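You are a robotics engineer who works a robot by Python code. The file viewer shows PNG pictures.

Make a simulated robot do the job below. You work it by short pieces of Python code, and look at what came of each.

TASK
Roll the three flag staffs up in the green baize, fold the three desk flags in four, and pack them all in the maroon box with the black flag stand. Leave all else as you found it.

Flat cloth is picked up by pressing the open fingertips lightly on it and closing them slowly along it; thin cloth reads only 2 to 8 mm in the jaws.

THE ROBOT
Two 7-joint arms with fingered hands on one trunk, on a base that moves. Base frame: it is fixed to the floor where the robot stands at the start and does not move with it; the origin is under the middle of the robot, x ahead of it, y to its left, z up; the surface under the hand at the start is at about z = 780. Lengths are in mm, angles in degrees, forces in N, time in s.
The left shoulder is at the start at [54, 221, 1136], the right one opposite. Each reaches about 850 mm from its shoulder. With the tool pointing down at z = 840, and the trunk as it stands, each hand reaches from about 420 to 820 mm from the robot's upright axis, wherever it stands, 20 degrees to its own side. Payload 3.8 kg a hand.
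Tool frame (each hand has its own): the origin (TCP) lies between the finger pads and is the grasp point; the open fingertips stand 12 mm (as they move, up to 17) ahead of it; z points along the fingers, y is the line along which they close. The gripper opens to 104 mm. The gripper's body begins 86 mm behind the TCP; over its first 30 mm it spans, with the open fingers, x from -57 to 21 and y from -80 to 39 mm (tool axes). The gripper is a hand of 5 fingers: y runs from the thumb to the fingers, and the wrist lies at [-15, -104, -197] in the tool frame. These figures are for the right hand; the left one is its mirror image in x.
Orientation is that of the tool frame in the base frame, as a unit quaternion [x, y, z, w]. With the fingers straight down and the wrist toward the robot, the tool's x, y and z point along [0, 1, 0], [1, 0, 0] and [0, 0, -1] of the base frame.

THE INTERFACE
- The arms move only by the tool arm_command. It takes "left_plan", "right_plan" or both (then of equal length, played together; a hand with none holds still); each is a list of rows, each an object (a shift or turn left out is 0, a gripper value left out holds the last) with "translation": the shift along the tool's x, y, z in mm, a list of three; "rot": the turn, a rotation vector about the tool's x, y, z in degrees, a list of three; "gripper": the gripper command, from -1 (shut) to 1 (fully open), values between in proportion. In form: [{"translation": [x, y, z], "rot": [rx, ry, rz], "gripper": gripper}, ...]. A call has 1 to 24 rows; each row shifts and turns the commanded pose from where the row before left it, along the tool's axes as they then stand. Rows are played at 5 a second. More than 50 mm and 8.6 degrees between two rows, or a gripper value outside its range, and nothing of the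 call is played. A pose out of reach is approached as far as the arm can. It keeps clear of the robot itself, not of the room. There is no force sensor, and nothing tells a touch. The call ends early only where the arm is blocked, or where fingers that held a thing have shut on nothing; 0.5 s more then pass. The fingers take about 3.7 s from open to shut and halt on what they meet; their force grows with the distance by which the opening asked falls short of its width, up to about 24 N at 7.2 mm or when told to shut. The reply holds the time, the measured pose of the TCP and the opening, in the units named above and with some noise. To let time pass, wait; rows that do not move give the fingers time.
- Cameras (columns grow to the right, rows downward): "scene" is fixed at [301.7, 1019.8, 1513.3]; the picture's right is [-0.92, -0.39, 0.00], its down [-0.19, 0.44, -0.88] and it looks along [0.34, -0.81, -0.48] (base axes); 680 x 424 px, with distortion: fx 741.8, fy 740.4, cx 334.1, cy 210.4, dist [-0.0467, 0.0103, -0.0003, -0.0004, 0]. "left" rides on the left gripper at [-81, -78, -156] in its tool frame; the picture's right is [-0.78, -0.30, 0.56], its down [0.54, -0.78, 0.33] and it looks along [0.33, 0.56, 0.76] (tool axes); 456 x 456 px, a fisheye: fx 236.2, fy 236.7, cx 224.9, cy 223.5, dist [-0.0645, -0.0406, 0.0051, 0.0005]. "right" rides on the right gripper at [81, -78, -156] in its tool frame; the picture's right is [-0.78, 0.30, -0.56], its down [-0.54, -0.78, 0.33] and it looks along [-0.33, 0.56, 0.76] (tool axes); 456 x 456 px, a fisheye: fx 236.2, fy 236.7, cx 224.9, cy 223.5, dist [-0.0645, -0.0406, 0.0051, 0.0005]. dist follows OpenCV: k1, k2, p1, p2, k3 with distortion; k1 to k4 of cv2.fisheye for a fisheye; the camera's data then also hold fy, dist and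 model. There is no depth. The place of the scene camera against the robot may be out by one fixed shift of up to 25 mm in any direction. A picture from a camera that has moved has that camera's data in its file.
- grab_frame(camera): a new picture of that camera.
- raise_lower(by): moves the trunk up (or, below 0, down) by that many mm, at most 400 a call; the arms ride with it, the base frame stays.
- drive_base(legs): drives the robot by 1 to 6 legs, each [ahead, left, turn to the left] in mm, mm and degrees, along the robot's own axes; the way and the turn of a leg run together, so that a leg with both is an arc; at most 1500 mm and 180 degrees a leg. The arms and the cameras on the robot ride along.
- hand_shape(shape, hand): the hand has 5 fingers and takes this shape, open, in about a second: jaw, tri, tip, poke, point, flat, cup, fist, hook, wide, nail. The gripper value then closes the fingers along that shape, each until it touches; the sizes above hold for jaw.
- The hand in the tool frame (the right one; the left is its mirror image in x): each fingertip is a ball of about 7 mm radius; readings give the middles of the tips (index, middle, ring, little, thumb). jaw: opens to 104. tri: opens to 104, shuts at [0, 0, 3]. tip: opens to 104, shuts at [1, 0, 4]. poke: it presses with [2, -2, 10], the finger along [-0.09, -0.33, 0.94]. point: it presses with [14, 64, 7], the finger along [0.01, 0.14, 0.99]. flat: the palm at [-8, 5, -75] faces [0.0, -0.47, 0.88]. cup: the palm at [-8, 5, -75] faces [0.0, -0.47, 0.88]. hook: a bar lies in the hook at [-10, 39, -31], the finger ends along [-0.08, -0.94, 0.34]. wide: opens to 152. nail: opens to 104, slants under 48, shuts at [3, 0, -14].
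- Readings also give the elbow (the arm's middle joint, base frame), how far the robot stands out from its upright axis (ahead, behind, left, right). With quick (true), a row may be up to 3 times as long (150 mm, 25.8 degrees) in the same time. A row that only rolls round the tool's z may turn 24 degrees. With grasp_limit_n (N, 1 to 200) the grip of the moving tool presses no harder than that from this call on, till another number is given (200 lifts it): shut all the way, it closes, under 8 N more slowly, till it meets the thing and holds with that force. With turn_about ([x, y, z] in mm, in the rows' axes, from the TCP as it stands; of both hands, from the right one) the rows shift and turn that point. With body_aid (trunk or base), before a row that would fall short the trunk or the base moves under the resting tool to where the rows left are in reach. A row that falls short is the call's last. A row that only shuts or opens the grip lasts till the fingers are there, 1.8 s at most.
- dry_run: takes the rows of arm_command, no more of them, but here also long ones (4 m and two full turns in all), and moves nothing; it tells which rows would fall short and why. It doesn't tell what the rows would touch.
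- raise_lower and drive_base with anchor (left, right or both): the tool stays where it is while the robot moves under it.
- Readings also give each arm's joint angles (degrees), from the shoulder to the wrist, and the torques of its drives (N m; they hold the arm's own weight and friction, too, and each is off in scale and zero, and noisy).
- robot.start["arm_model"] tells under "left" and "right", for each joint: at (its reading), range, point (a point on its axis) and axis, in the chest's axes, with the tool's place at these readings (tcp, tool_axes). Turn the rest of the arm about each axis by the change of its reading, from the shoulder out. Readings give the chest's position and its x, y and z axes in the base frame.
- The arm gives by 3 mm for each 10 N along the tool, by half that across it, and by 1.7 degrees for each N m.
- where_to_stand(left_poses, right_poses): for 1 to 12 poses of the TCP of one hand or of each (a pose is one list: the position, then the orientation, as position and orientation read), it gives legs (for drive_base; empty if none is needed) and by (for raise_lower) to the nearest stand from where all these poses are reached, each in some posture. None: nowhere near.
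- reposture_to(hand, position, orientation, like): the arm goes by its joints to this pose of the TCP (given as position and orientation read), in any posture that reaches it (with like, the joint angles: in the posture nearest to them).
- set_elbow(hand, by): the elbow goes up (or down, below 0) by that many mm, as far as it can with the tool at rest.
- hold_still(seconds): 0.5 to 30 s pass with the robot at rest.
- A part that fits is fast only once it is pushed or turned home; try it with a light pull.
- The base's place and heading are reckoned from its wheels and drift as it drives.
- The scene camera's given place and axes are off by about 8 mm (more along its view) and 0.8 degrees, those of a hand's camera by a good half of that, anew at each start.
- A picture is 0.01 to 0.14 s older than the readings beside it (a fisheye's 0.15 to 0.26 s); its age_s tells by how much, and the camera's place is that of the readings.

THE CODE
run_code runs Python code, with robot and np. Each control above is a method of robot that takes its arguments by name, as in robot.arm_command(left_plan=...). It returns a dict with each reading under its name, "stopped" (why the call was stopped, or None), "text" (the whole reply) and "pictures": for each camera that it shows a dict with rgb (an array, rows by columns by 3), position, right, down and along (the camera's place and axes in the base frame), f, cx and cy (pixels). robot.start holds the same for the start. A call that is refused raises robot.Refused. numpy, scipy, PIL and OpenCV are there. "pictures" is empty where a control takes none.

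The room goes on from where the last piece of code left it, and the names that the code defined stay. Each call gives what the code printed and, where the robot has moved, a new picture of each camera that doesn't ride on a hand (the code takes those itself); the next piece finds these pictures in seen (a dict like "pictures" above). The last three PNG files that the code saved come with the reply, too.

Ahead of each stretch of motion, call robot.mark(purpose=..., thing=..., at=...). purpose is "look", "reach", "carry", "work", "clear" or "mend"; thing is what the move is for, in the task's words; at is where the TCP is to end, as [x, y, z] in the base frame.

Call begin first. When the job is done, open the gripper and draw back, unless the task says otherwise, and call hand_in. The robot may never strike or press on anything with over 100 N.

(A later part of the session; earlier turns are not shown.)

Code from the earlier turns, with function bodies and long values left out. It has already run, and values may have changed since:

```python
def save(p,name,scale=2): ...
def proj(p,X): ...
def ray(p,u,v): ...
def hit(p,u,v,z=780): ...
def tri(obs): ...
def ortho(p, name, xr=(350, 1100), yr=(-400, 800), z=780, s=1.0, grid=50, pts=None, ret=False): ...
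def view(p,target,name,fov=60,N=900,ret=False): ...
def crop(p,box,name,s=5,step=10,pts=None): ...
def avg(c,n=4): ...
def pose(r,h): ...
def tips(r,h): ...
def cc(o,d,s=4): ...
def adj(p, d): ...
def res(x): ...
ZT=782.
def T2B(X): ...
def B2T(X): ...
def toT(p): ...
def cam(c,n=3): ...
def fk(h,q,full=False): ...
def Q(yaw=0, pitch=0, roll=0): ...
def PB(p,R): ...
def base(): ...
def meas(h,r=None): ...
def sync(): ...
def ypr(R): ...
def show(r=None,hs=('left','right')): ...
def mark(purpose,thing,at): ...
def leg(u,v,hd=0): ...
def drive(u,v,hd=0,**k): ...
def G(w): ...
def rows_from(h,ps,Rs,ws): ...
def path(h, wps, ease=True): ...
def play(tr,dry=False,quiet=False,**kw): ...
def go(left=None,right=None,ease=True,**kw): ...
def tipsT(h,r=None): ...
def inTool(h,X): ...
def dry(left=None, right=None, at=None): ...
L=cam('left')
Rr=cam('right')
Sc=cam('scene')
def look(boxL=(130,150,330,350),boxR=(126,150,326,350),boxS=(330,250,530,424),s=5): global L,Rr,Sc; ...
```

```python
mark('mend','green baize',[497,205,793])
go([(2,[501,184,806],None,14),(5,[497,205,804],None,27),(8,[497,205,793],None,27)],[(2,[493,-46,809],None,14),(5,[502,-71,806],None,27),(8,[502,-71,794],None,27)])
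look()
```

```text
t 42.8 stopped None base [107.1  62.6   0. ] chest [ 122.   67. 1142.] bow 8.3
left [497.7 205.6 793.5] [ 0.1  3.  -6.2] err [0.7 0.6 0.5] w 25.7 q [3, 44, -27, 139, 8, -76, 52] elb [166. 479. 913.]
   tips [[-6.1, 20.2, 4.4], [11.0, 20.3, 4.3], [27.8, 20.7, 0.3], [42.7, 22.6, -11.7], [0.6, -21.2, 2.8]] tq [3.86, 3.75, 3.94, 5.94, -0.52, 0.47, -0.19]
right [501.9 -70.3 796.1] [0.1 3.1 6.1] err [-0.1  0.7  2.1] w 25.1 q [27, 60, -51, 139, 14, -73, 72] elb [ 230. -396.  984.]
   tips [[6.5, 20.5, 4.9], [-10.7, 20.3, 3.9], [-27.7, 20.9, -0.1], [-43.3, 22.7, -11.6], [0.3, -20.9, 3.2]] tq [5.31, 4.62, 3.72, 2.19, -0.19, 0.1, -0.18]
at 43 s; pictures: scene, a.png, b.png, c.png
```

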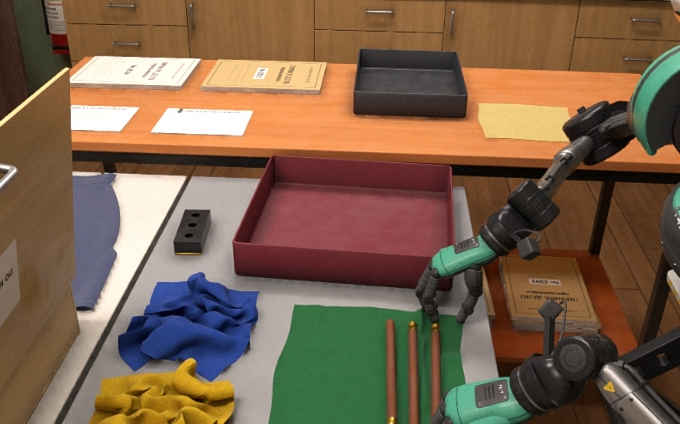

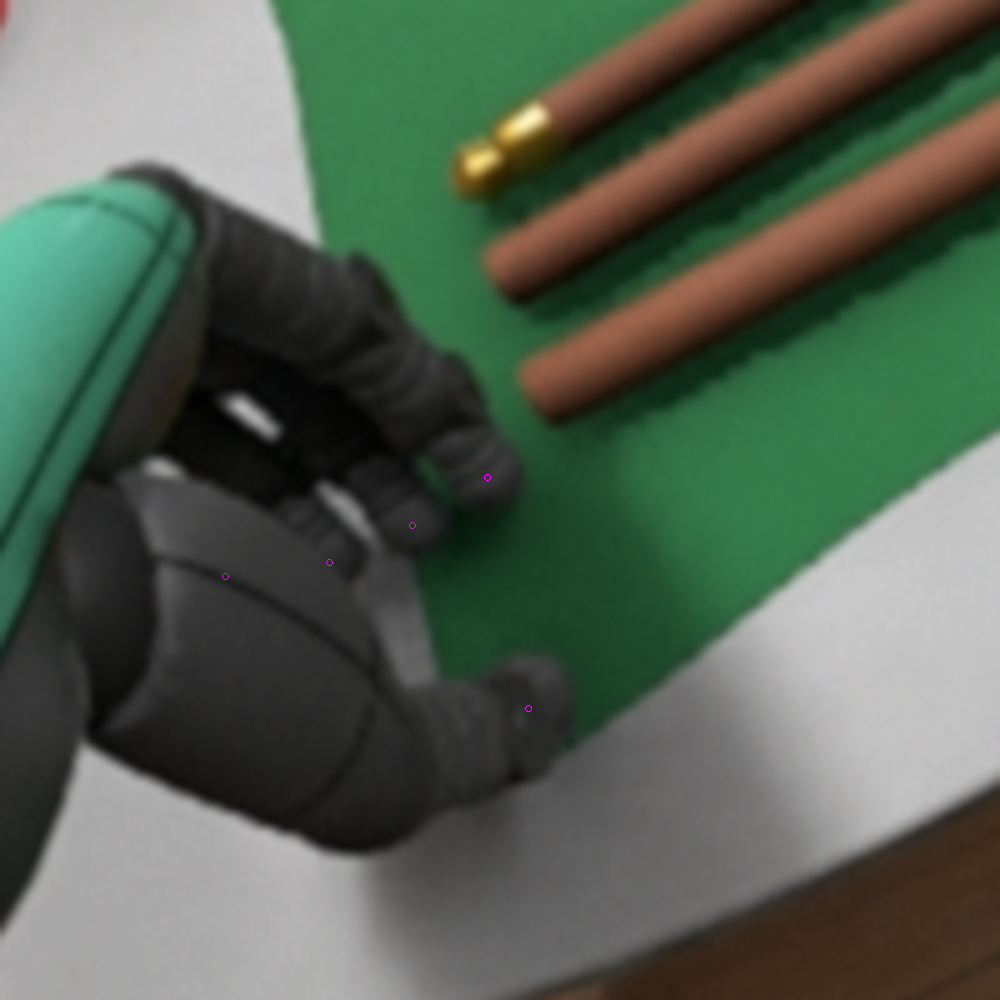

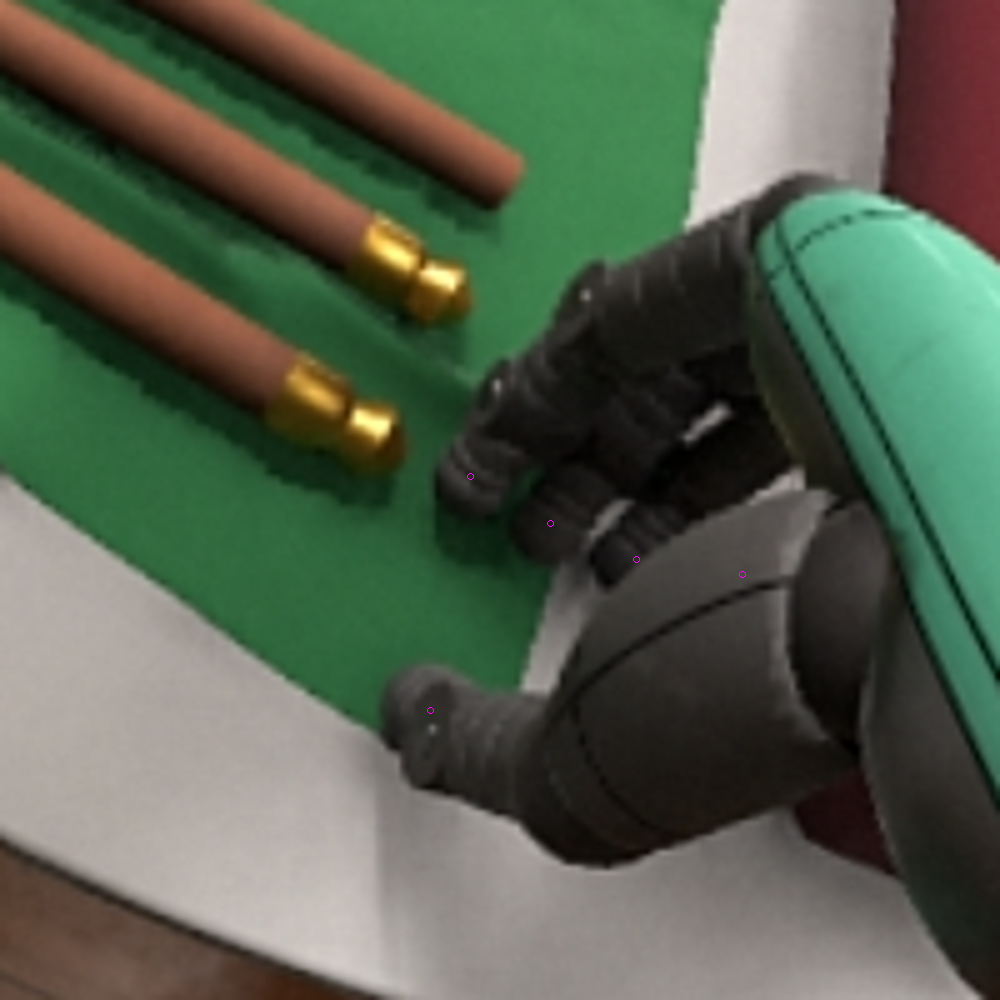

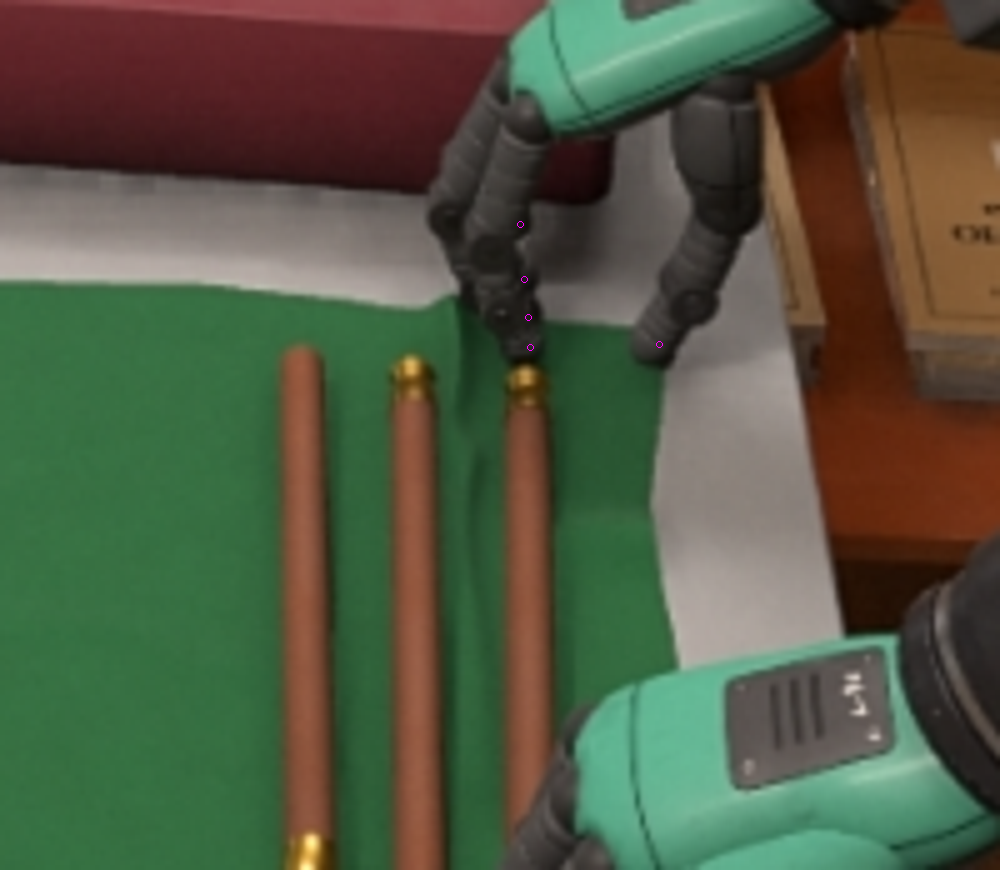

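```python
mark('work','green baize',[503,205,792])
go([(1,[497,205,791],None,27),(7,[504,205,790.5],None,0),(10,None,None,0)],[(1,[502,-71,793.5],None,27),(7,[505,-71,793],None,0),(10,None,None,0)],ease=False)
look()
```

```text
t 45.2 stopped None base [107.2  62.6   0. ] chest [ 122.   67. 1142.] bow 8.3
left [504.6 204.9 793.2] [ 0.2  3.1 -6.4] err [ 0.6 -0.1  2.7] w 0.0 q [4, 43, -28, 138, 9, -76, 51] elb [170. 476. 911.]
   tips [[-5.9, 3.5, 4.6], [11.4, 2.7, 3.9], [28.0, -0.1, -0.7], [41.4, 1.7, -12.4], [1.0, -5.0, 4.0]] tq [2.5, 4.92, 3.34, 4.07, -0.42, -0.04, -0.23]
right [505.3 -70.4 793.7] [0.1 3.2 6. ] err [0.3 0.6 0.7] w 11.1 q [27, 60, -52, 138, 14, -72, 71] elb [ 232. -394.  982.]
   tips [[6.2, 10.1, 3.4], [-11.4, 9.7, 2.8], [-26.5, 8.1, -1.0], [-41.9, 9.7, -11.9], [0.7, -2.6, -0.9]] tq [5.58, 5.23, 4.38, 3.24, -0.29, 0.07, -0.12]
at 45 s; pictures: scene, a.png, b.png, c.png
```

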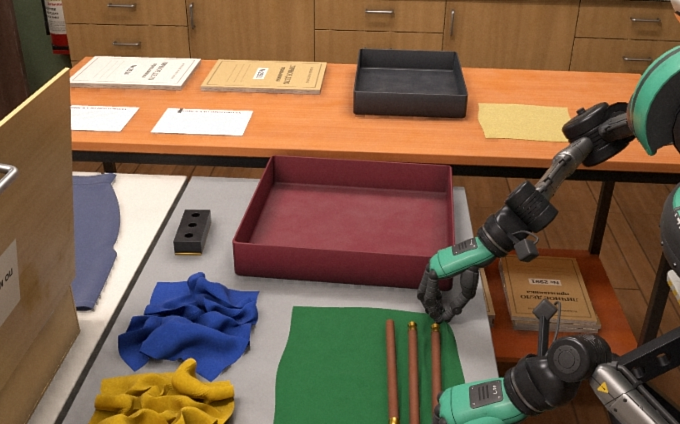

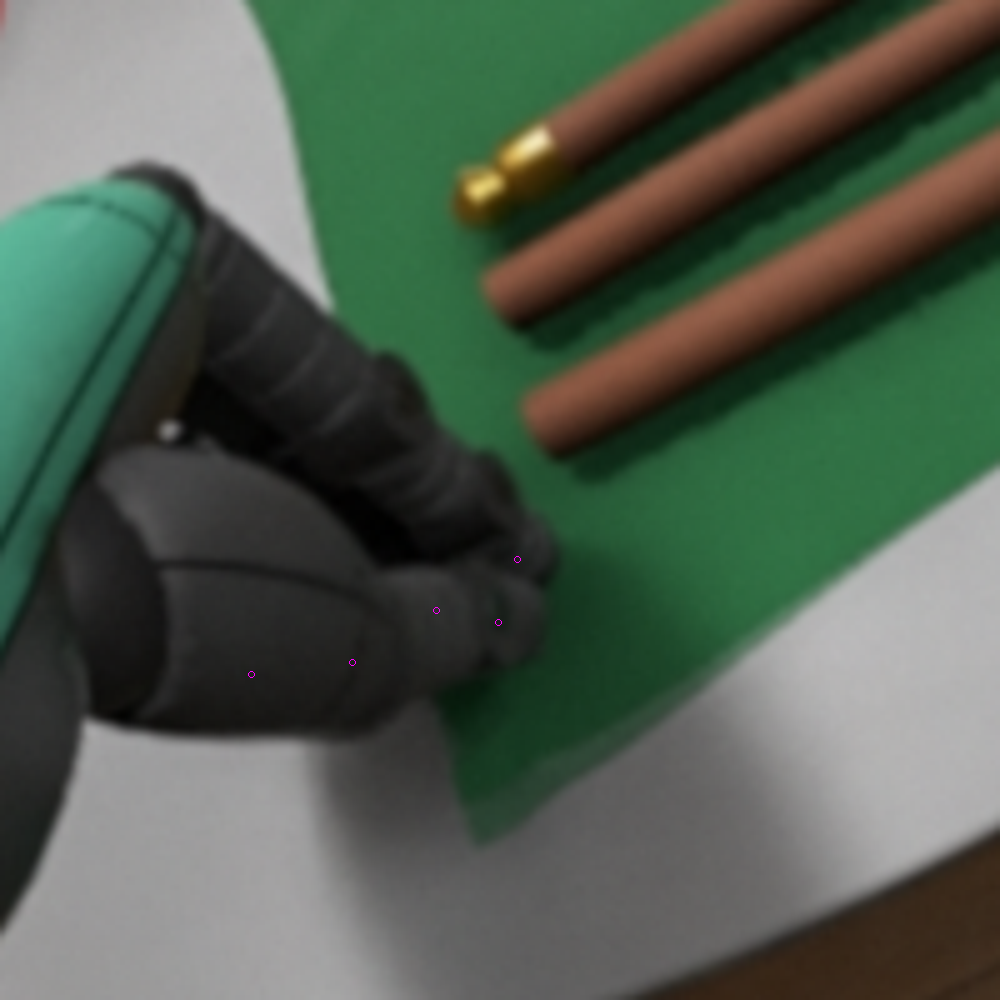

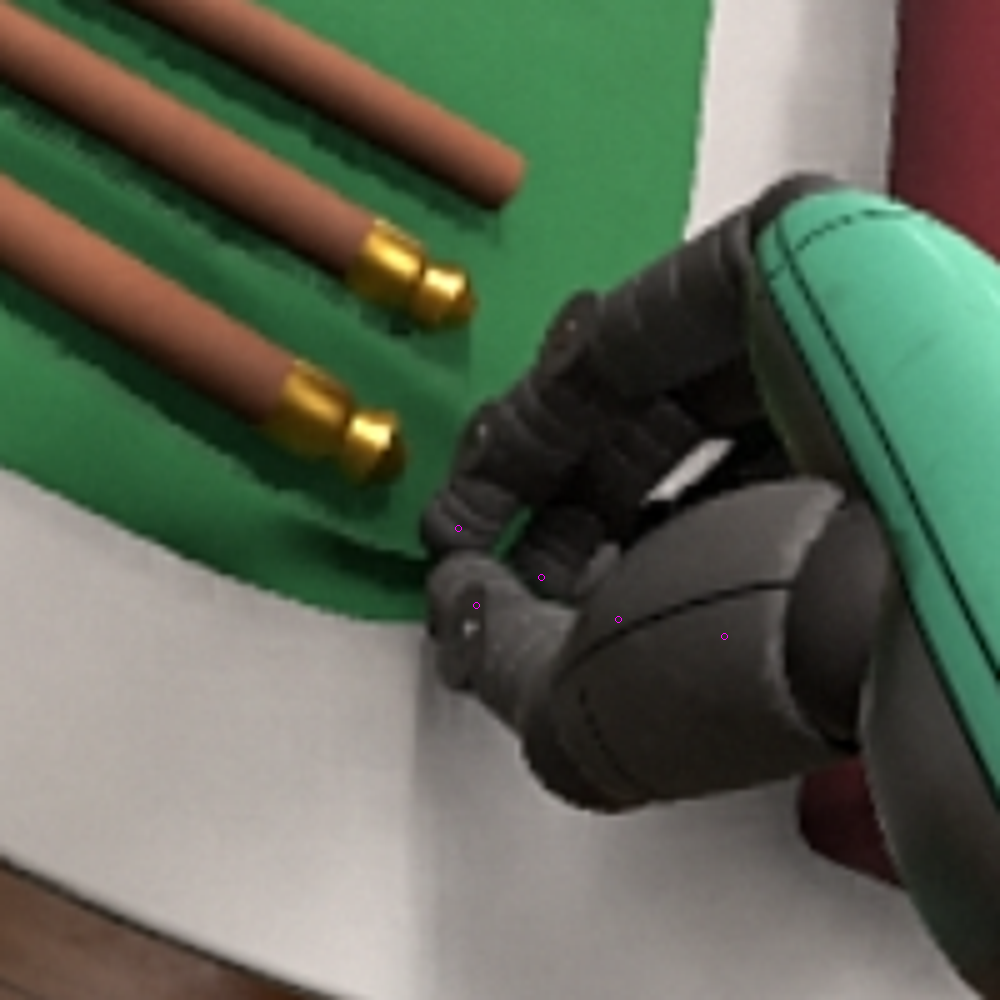

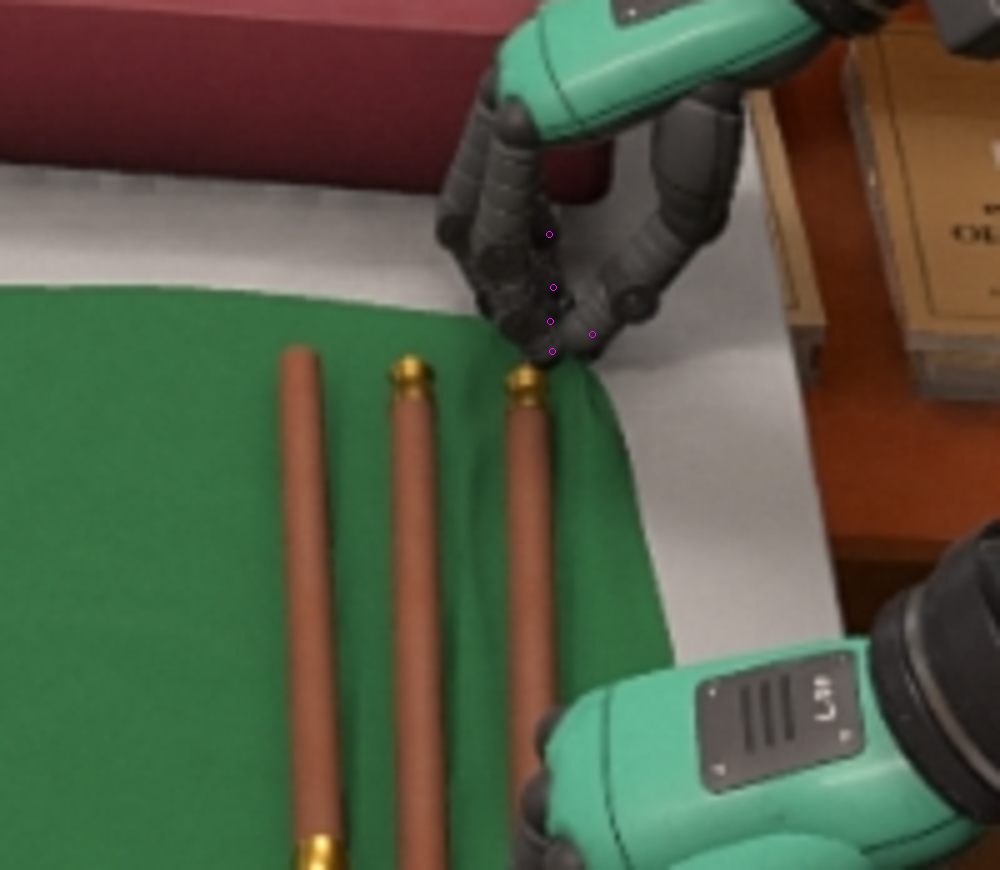

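```python
look()
ortho(Rr,'b.png',xr=(440,780),yr=(-140,260),z=ZT+1,s=3,grid=20)
ortho(L,'c.png',xr=(440,780),yr=(-140,260),z=ZT+1,s=3,grid=20)
```

```text
at 45 s; pictures: a.png, b.png, c.png
```

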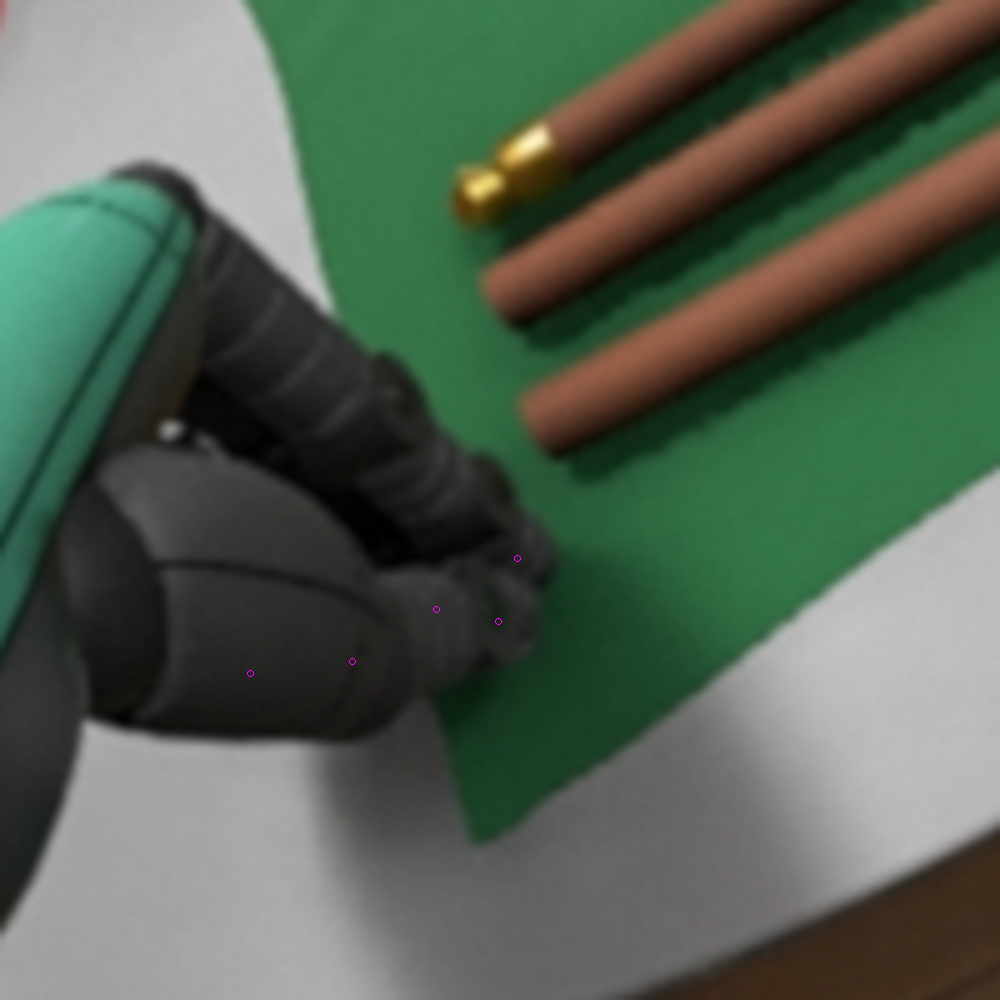

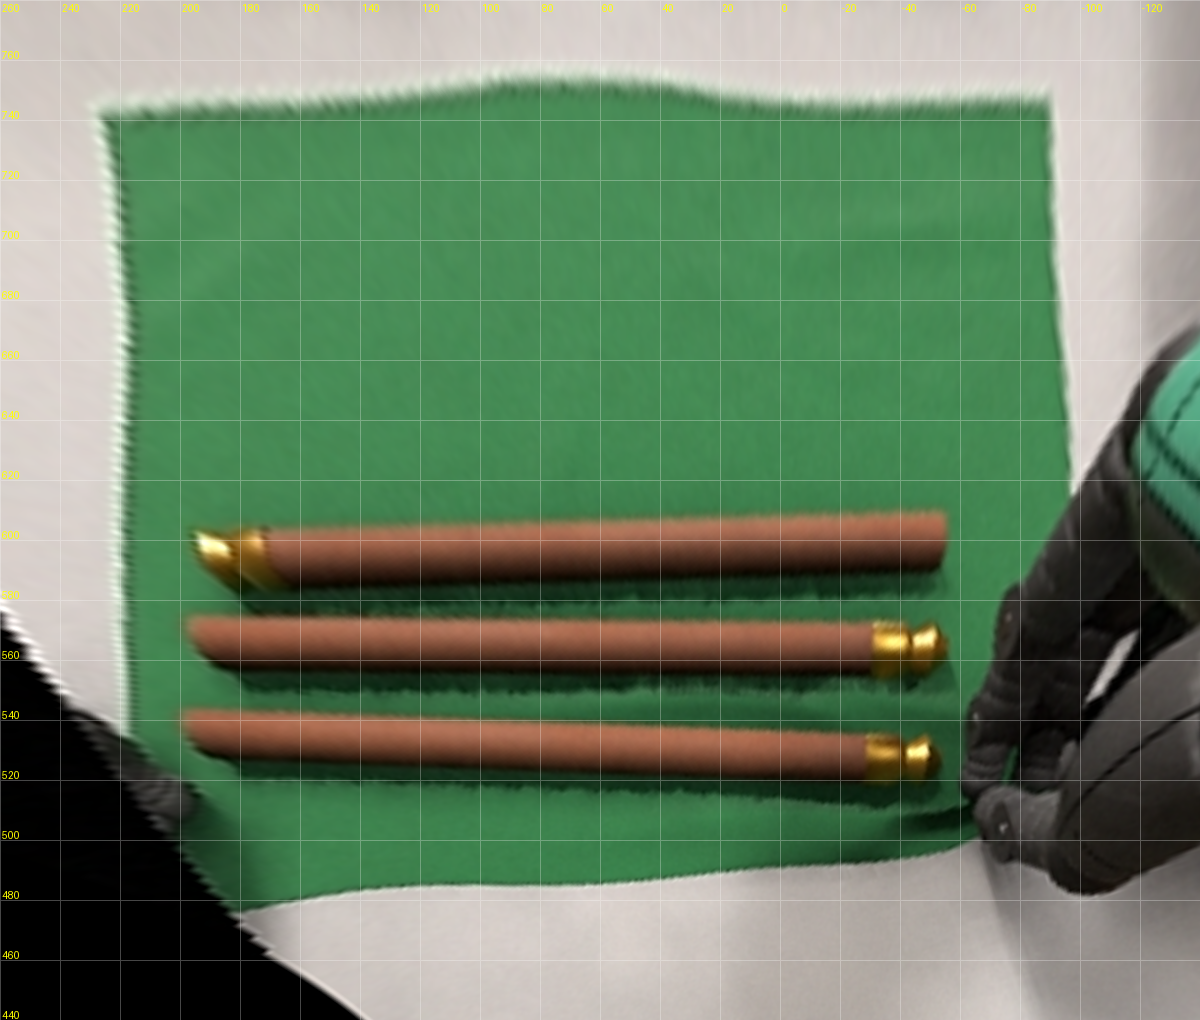

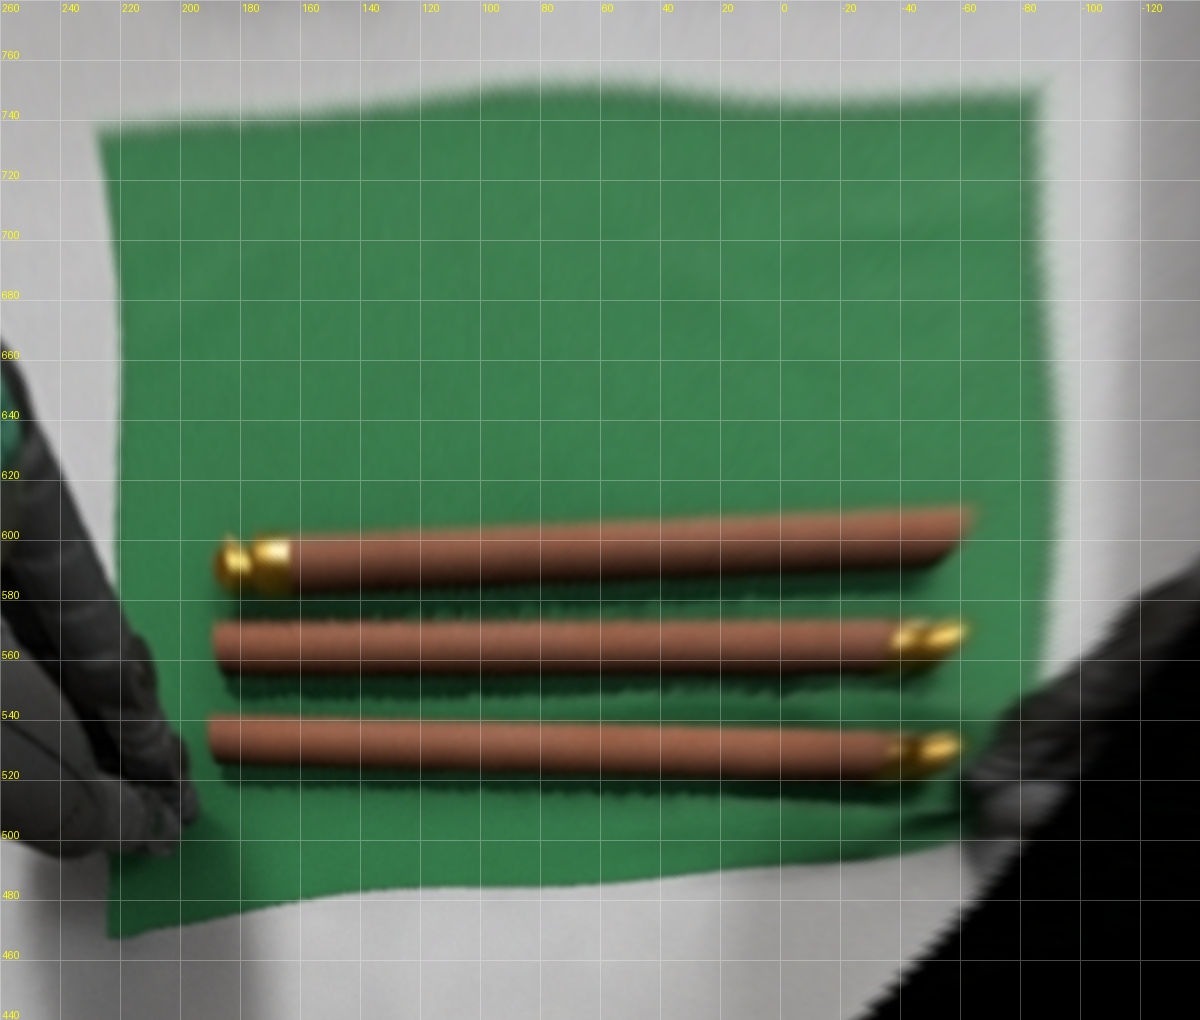

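```python
mark('mend','green baize',[504,205,791])
go([(1,[504,205,799],None,5),(5,[497,205,802],Q(0,7,-5),28),(6,[497,205,797],None,28),(8,[497,205,791],None,28)])
go([(7,[506,205,790.5],None,0),(10,None,None,0)],ease=False)
look()
```

```text
t 47.4 stopped None base [107.1  62.6   0. ] chest [ 122.   67. 1142.] bow 8.3
left [498.2 205.5 794.9] [ 0.1  7.  -5.1] err [1.2 0.5 3.9] w 27.0 q [1, 45, -29, 140, 2, -73, 54] elb [159. 482. 917.]
   tips [[-5.3, 20.3, 3.8], [10.5, 21.3, 4.2], [27.5, 20.3, -0.3], [43.6, 23.1, -11.4], [-0.6, -22.1, 3.0]] tq [2.25, 4.8, 3.0, 4.35, -0.27, 0.03, -0.28]
t 49.7 stopped None base [107.1  62.6   0. ] chest [ 123.   67. 1142.] bow 8.3
left [507.2 205.5 791.5] [ 0.1  6.9 -5.1] err [1.2 0.5 1. ] w 7.3 q [2, 44, -29, 139, 3, -73, 53] elb [164. 480. 914.]
   tips [[-5.8, 8.8, 4.2], [10.1, 7.5, 2.0], [27.7, 5.5, 0.2], [43.5, 6.9, -12.0], [-0.8, -4.2, -0.5]] tq [4.09, 4.49, 4.22, 6.08, -0.55, 0.43, -0.21]
at 50 s; pictures: scene, a.png, b.png, c.png
```

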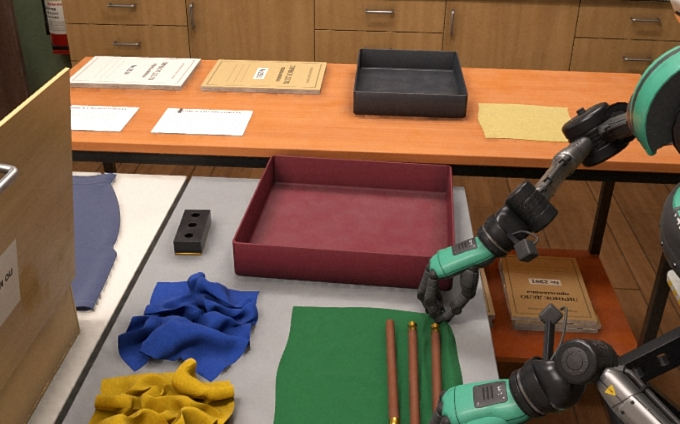

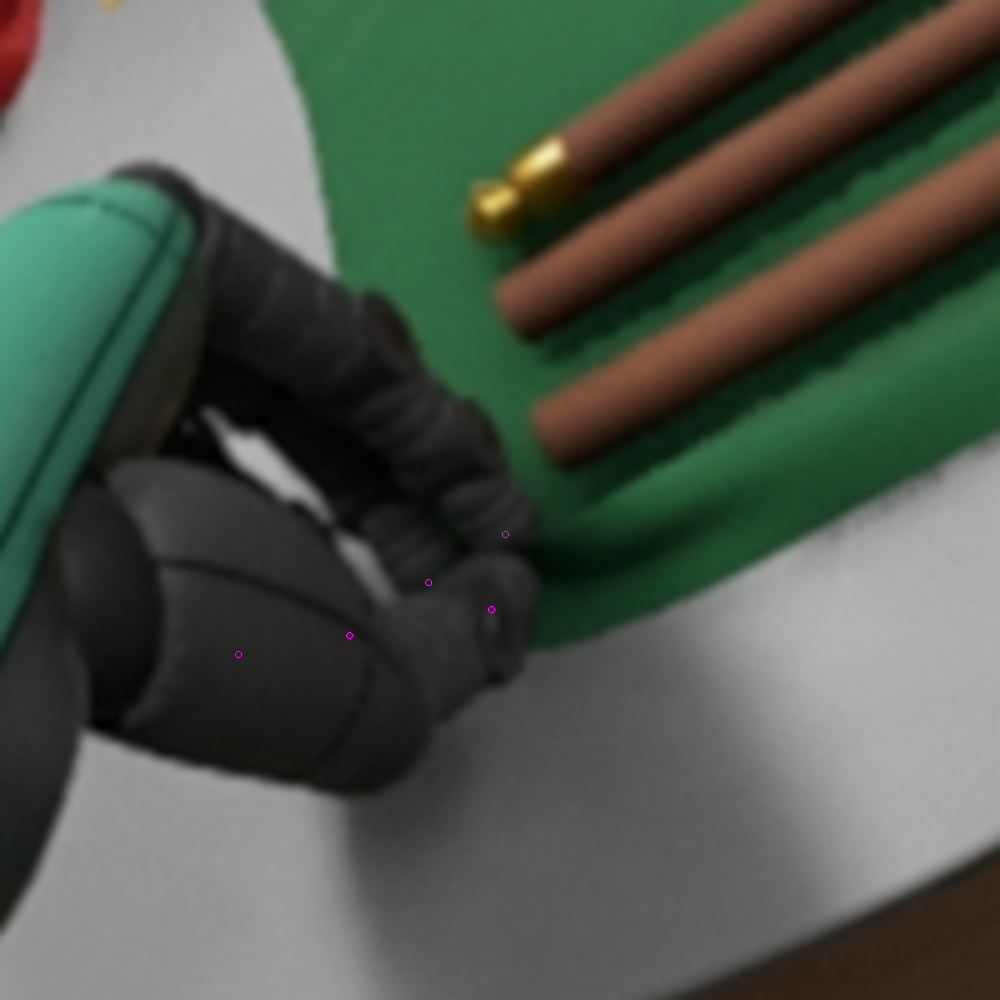

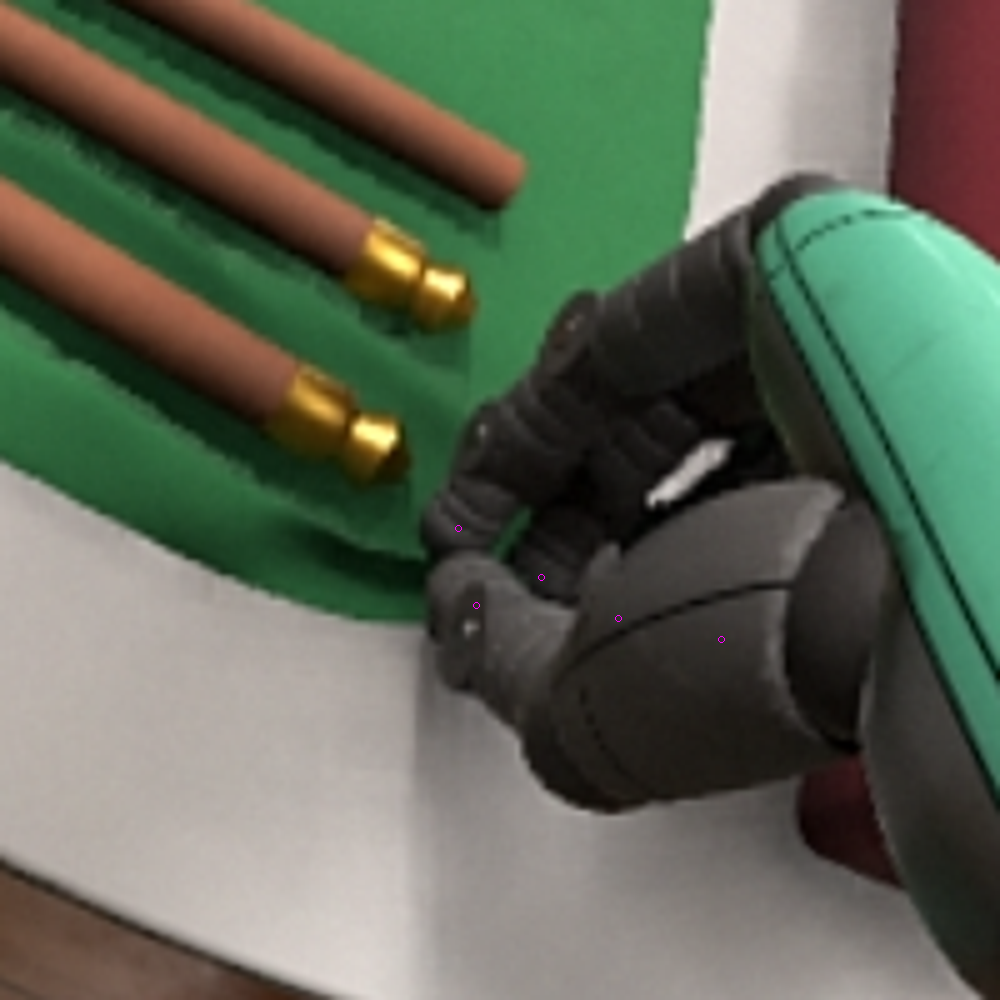

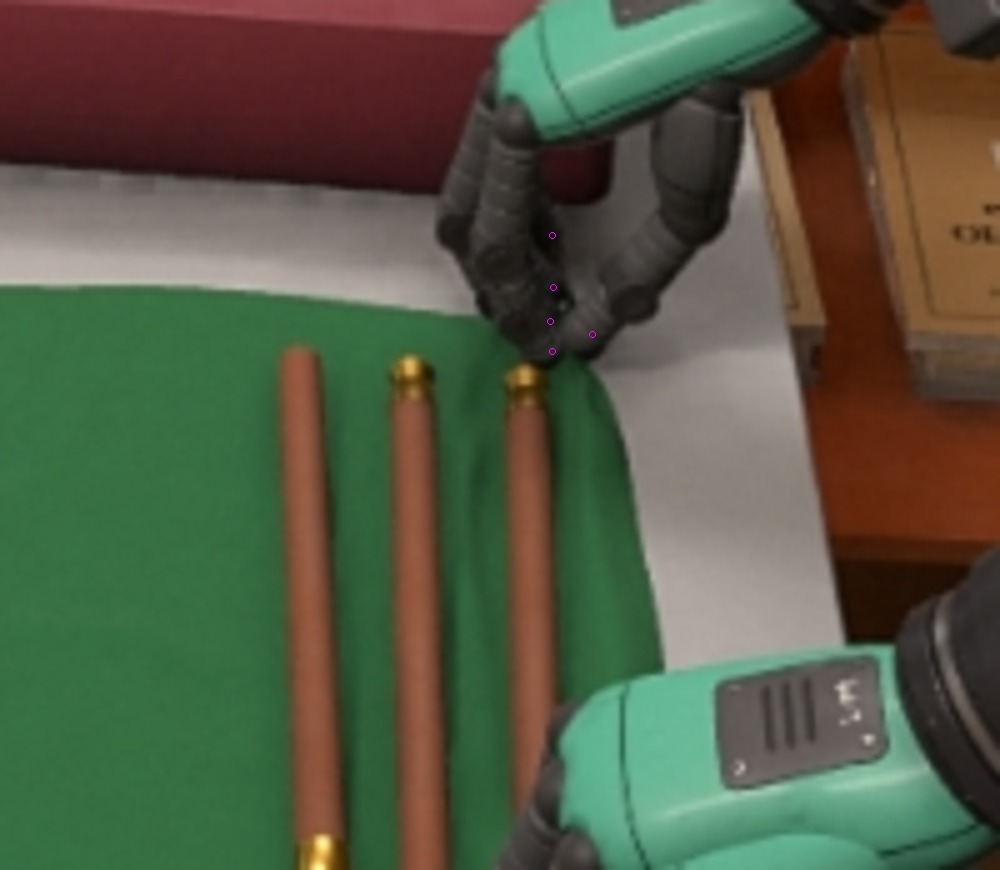

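```python
mark('work','green baize',[650,208,797])
go([(4,[515,206,811],Q(0,5,-6),0),(8,[536,207,830],None,0),(12,[566,208,838],Q(0,0,-6),0)],[(4,[514,-72,813],None,0),(8,[535,-73,832],None,0),(12,[566,-74,840],Q(0,0,6),0)])
look((130,60,456,386),(0,60,326,386))
```

```text
t 52.6 stopped None base [107.1  62.6   0. ] chest [ 123.   67. 1142.] bow 8.3
left [567.4 208.2 838.8] [ 0.1  0.1 -5.8] err [1.4 0.2 0.8] w 7.0 q [22, 37, -27, 130, 21, -86, 45] elb [242. 453. 906.]
   tips [[-5.8, 8.8, 4.2], [10.1, 7.5, 2.0], [28.1, 5.3, 0.3], [43.5, 6.9, -12.0], [-0.8, -4.2, -0.5]] tq [8.32, 3.47, 5.09, 5.05, -0.72, 0.51, -0.25]
right [565.6 -73.4 839.9] [-0.3  0.1  5.8] err [-0.4  0.6 -0.1] w 6.8 q [40, 54, -47, 130, 30, -78, 62] elb [ 277. -376.  982.]
   tips [[5.8, 10.1, 3.9], [-10.6, 9.2, 4.0], [-26.8, 6.6, 0.6], [-42.6, 8.1, -12.3], [1.4, -2.1, -0.1]] tq [9.68, 4.05, 6.25, 3.16, -0.78, 0.25, -0.08]
at 53 s; pictures: scene, a.png, b.png, c.png
```

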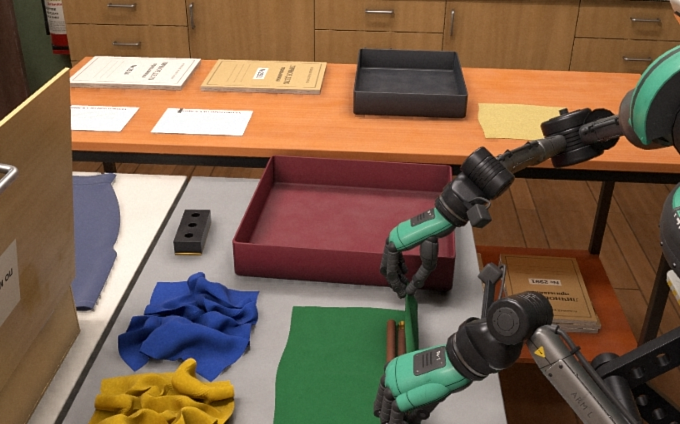

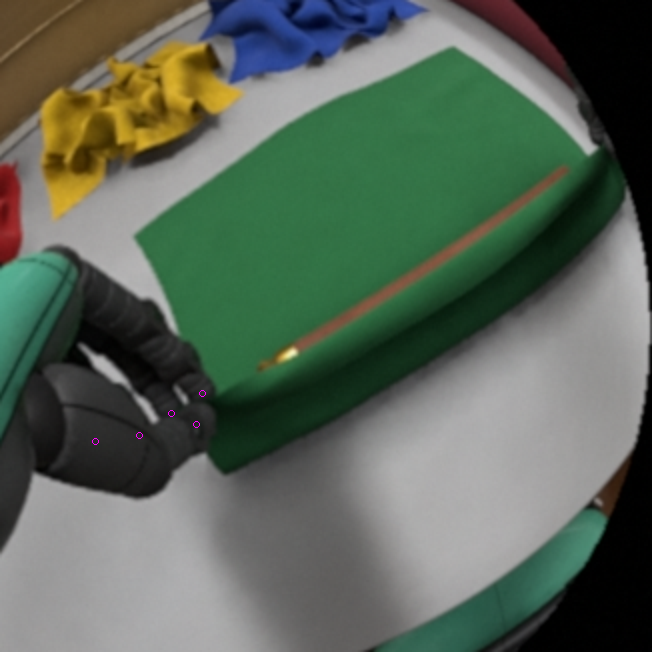

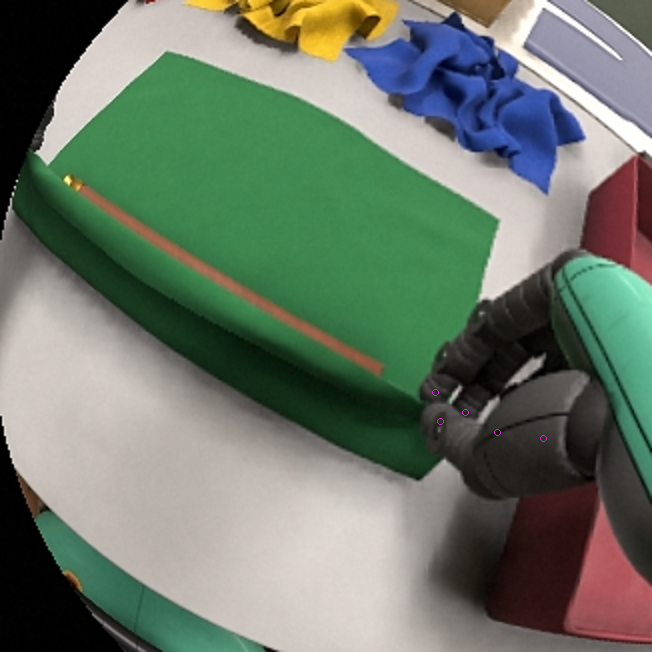

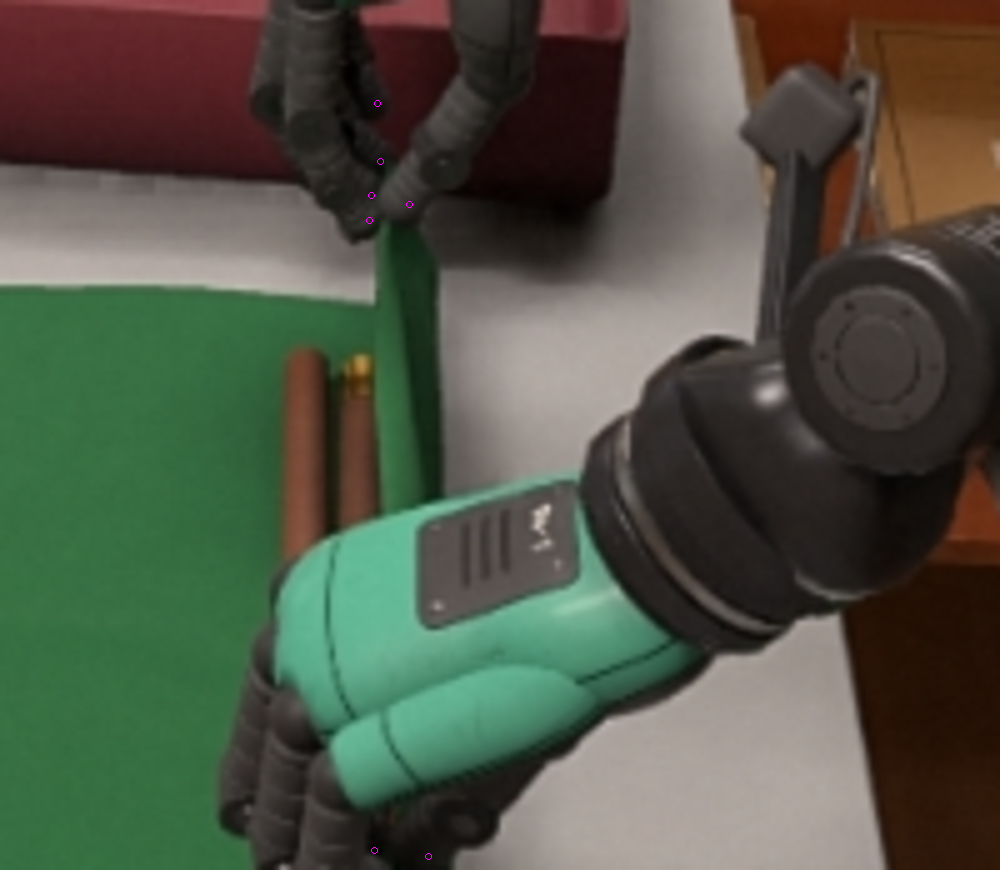

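```python
go([(4,[596,208,832],Q(0,-3,-6),0),(8,[626,208,818],None,0),(12,[646,208,805],None,0),(15,[646,208,795],None,0)],[(4,[594,-74,834],Q(0,-3,6),0),(8,[624,-74,820],None,0),(12,[644,-74,807],None,0),(15,[644,-74,797],None,0)])
look((150,60,456,366),(0,60,306,366),(300,240,500,424))
ortho(Rr,'b.png',xr=(520,780),yr=(-140,260),z=ZT+10,s=3,grid=20)
ortho(L,'a.png',xr=(520,780),yr=(-140,260),z=ZT+10,s=3,grid=20)
```

```text
t 56.6 stopped None base [107.1  62.6   0. ] chest [ 123.   67. 1142.] bow 8.3
left [647.4 208.  795.7] [ 0.1 -3.1 -6.1] err [1.4 0.  0.7] w 7.0 q [32, 29, -30, 107, 23, -79, 38] elb [290. 417. 905.]
   tips [[-5.8, 8.8, 4.2], [10.1, 7.5, 2.0], [28.1, 5.3, 0.3], [43.5, 6.9, -12.0], [-0.8, -4.2, -0.5]] tq [10.97, 3.03, 5.36, 5.51, -0.58, 0.45, -0.22]
right [644.2 -73.1 797.3] [-0.1 -3.   6.2] err [0.2 0.9 0.3] w 6.8 q [45, 43, -49, 108, 32, -72, 52] elb [ 313. -336.  963.]
   tips [[5.8, 10.1, 3.9], [-10.6, 9.2, 4.0], [-26.8, 6.6, 0.6], [-42.6, 8.1, -12.3], [1.4, -2.1, -0.1]] tq [10.88, 4.09, 6.45, 3.16, -0.49, 0.35, -0.1]
at 57 s; pictures: scene, c.png, b.png, a.png
```

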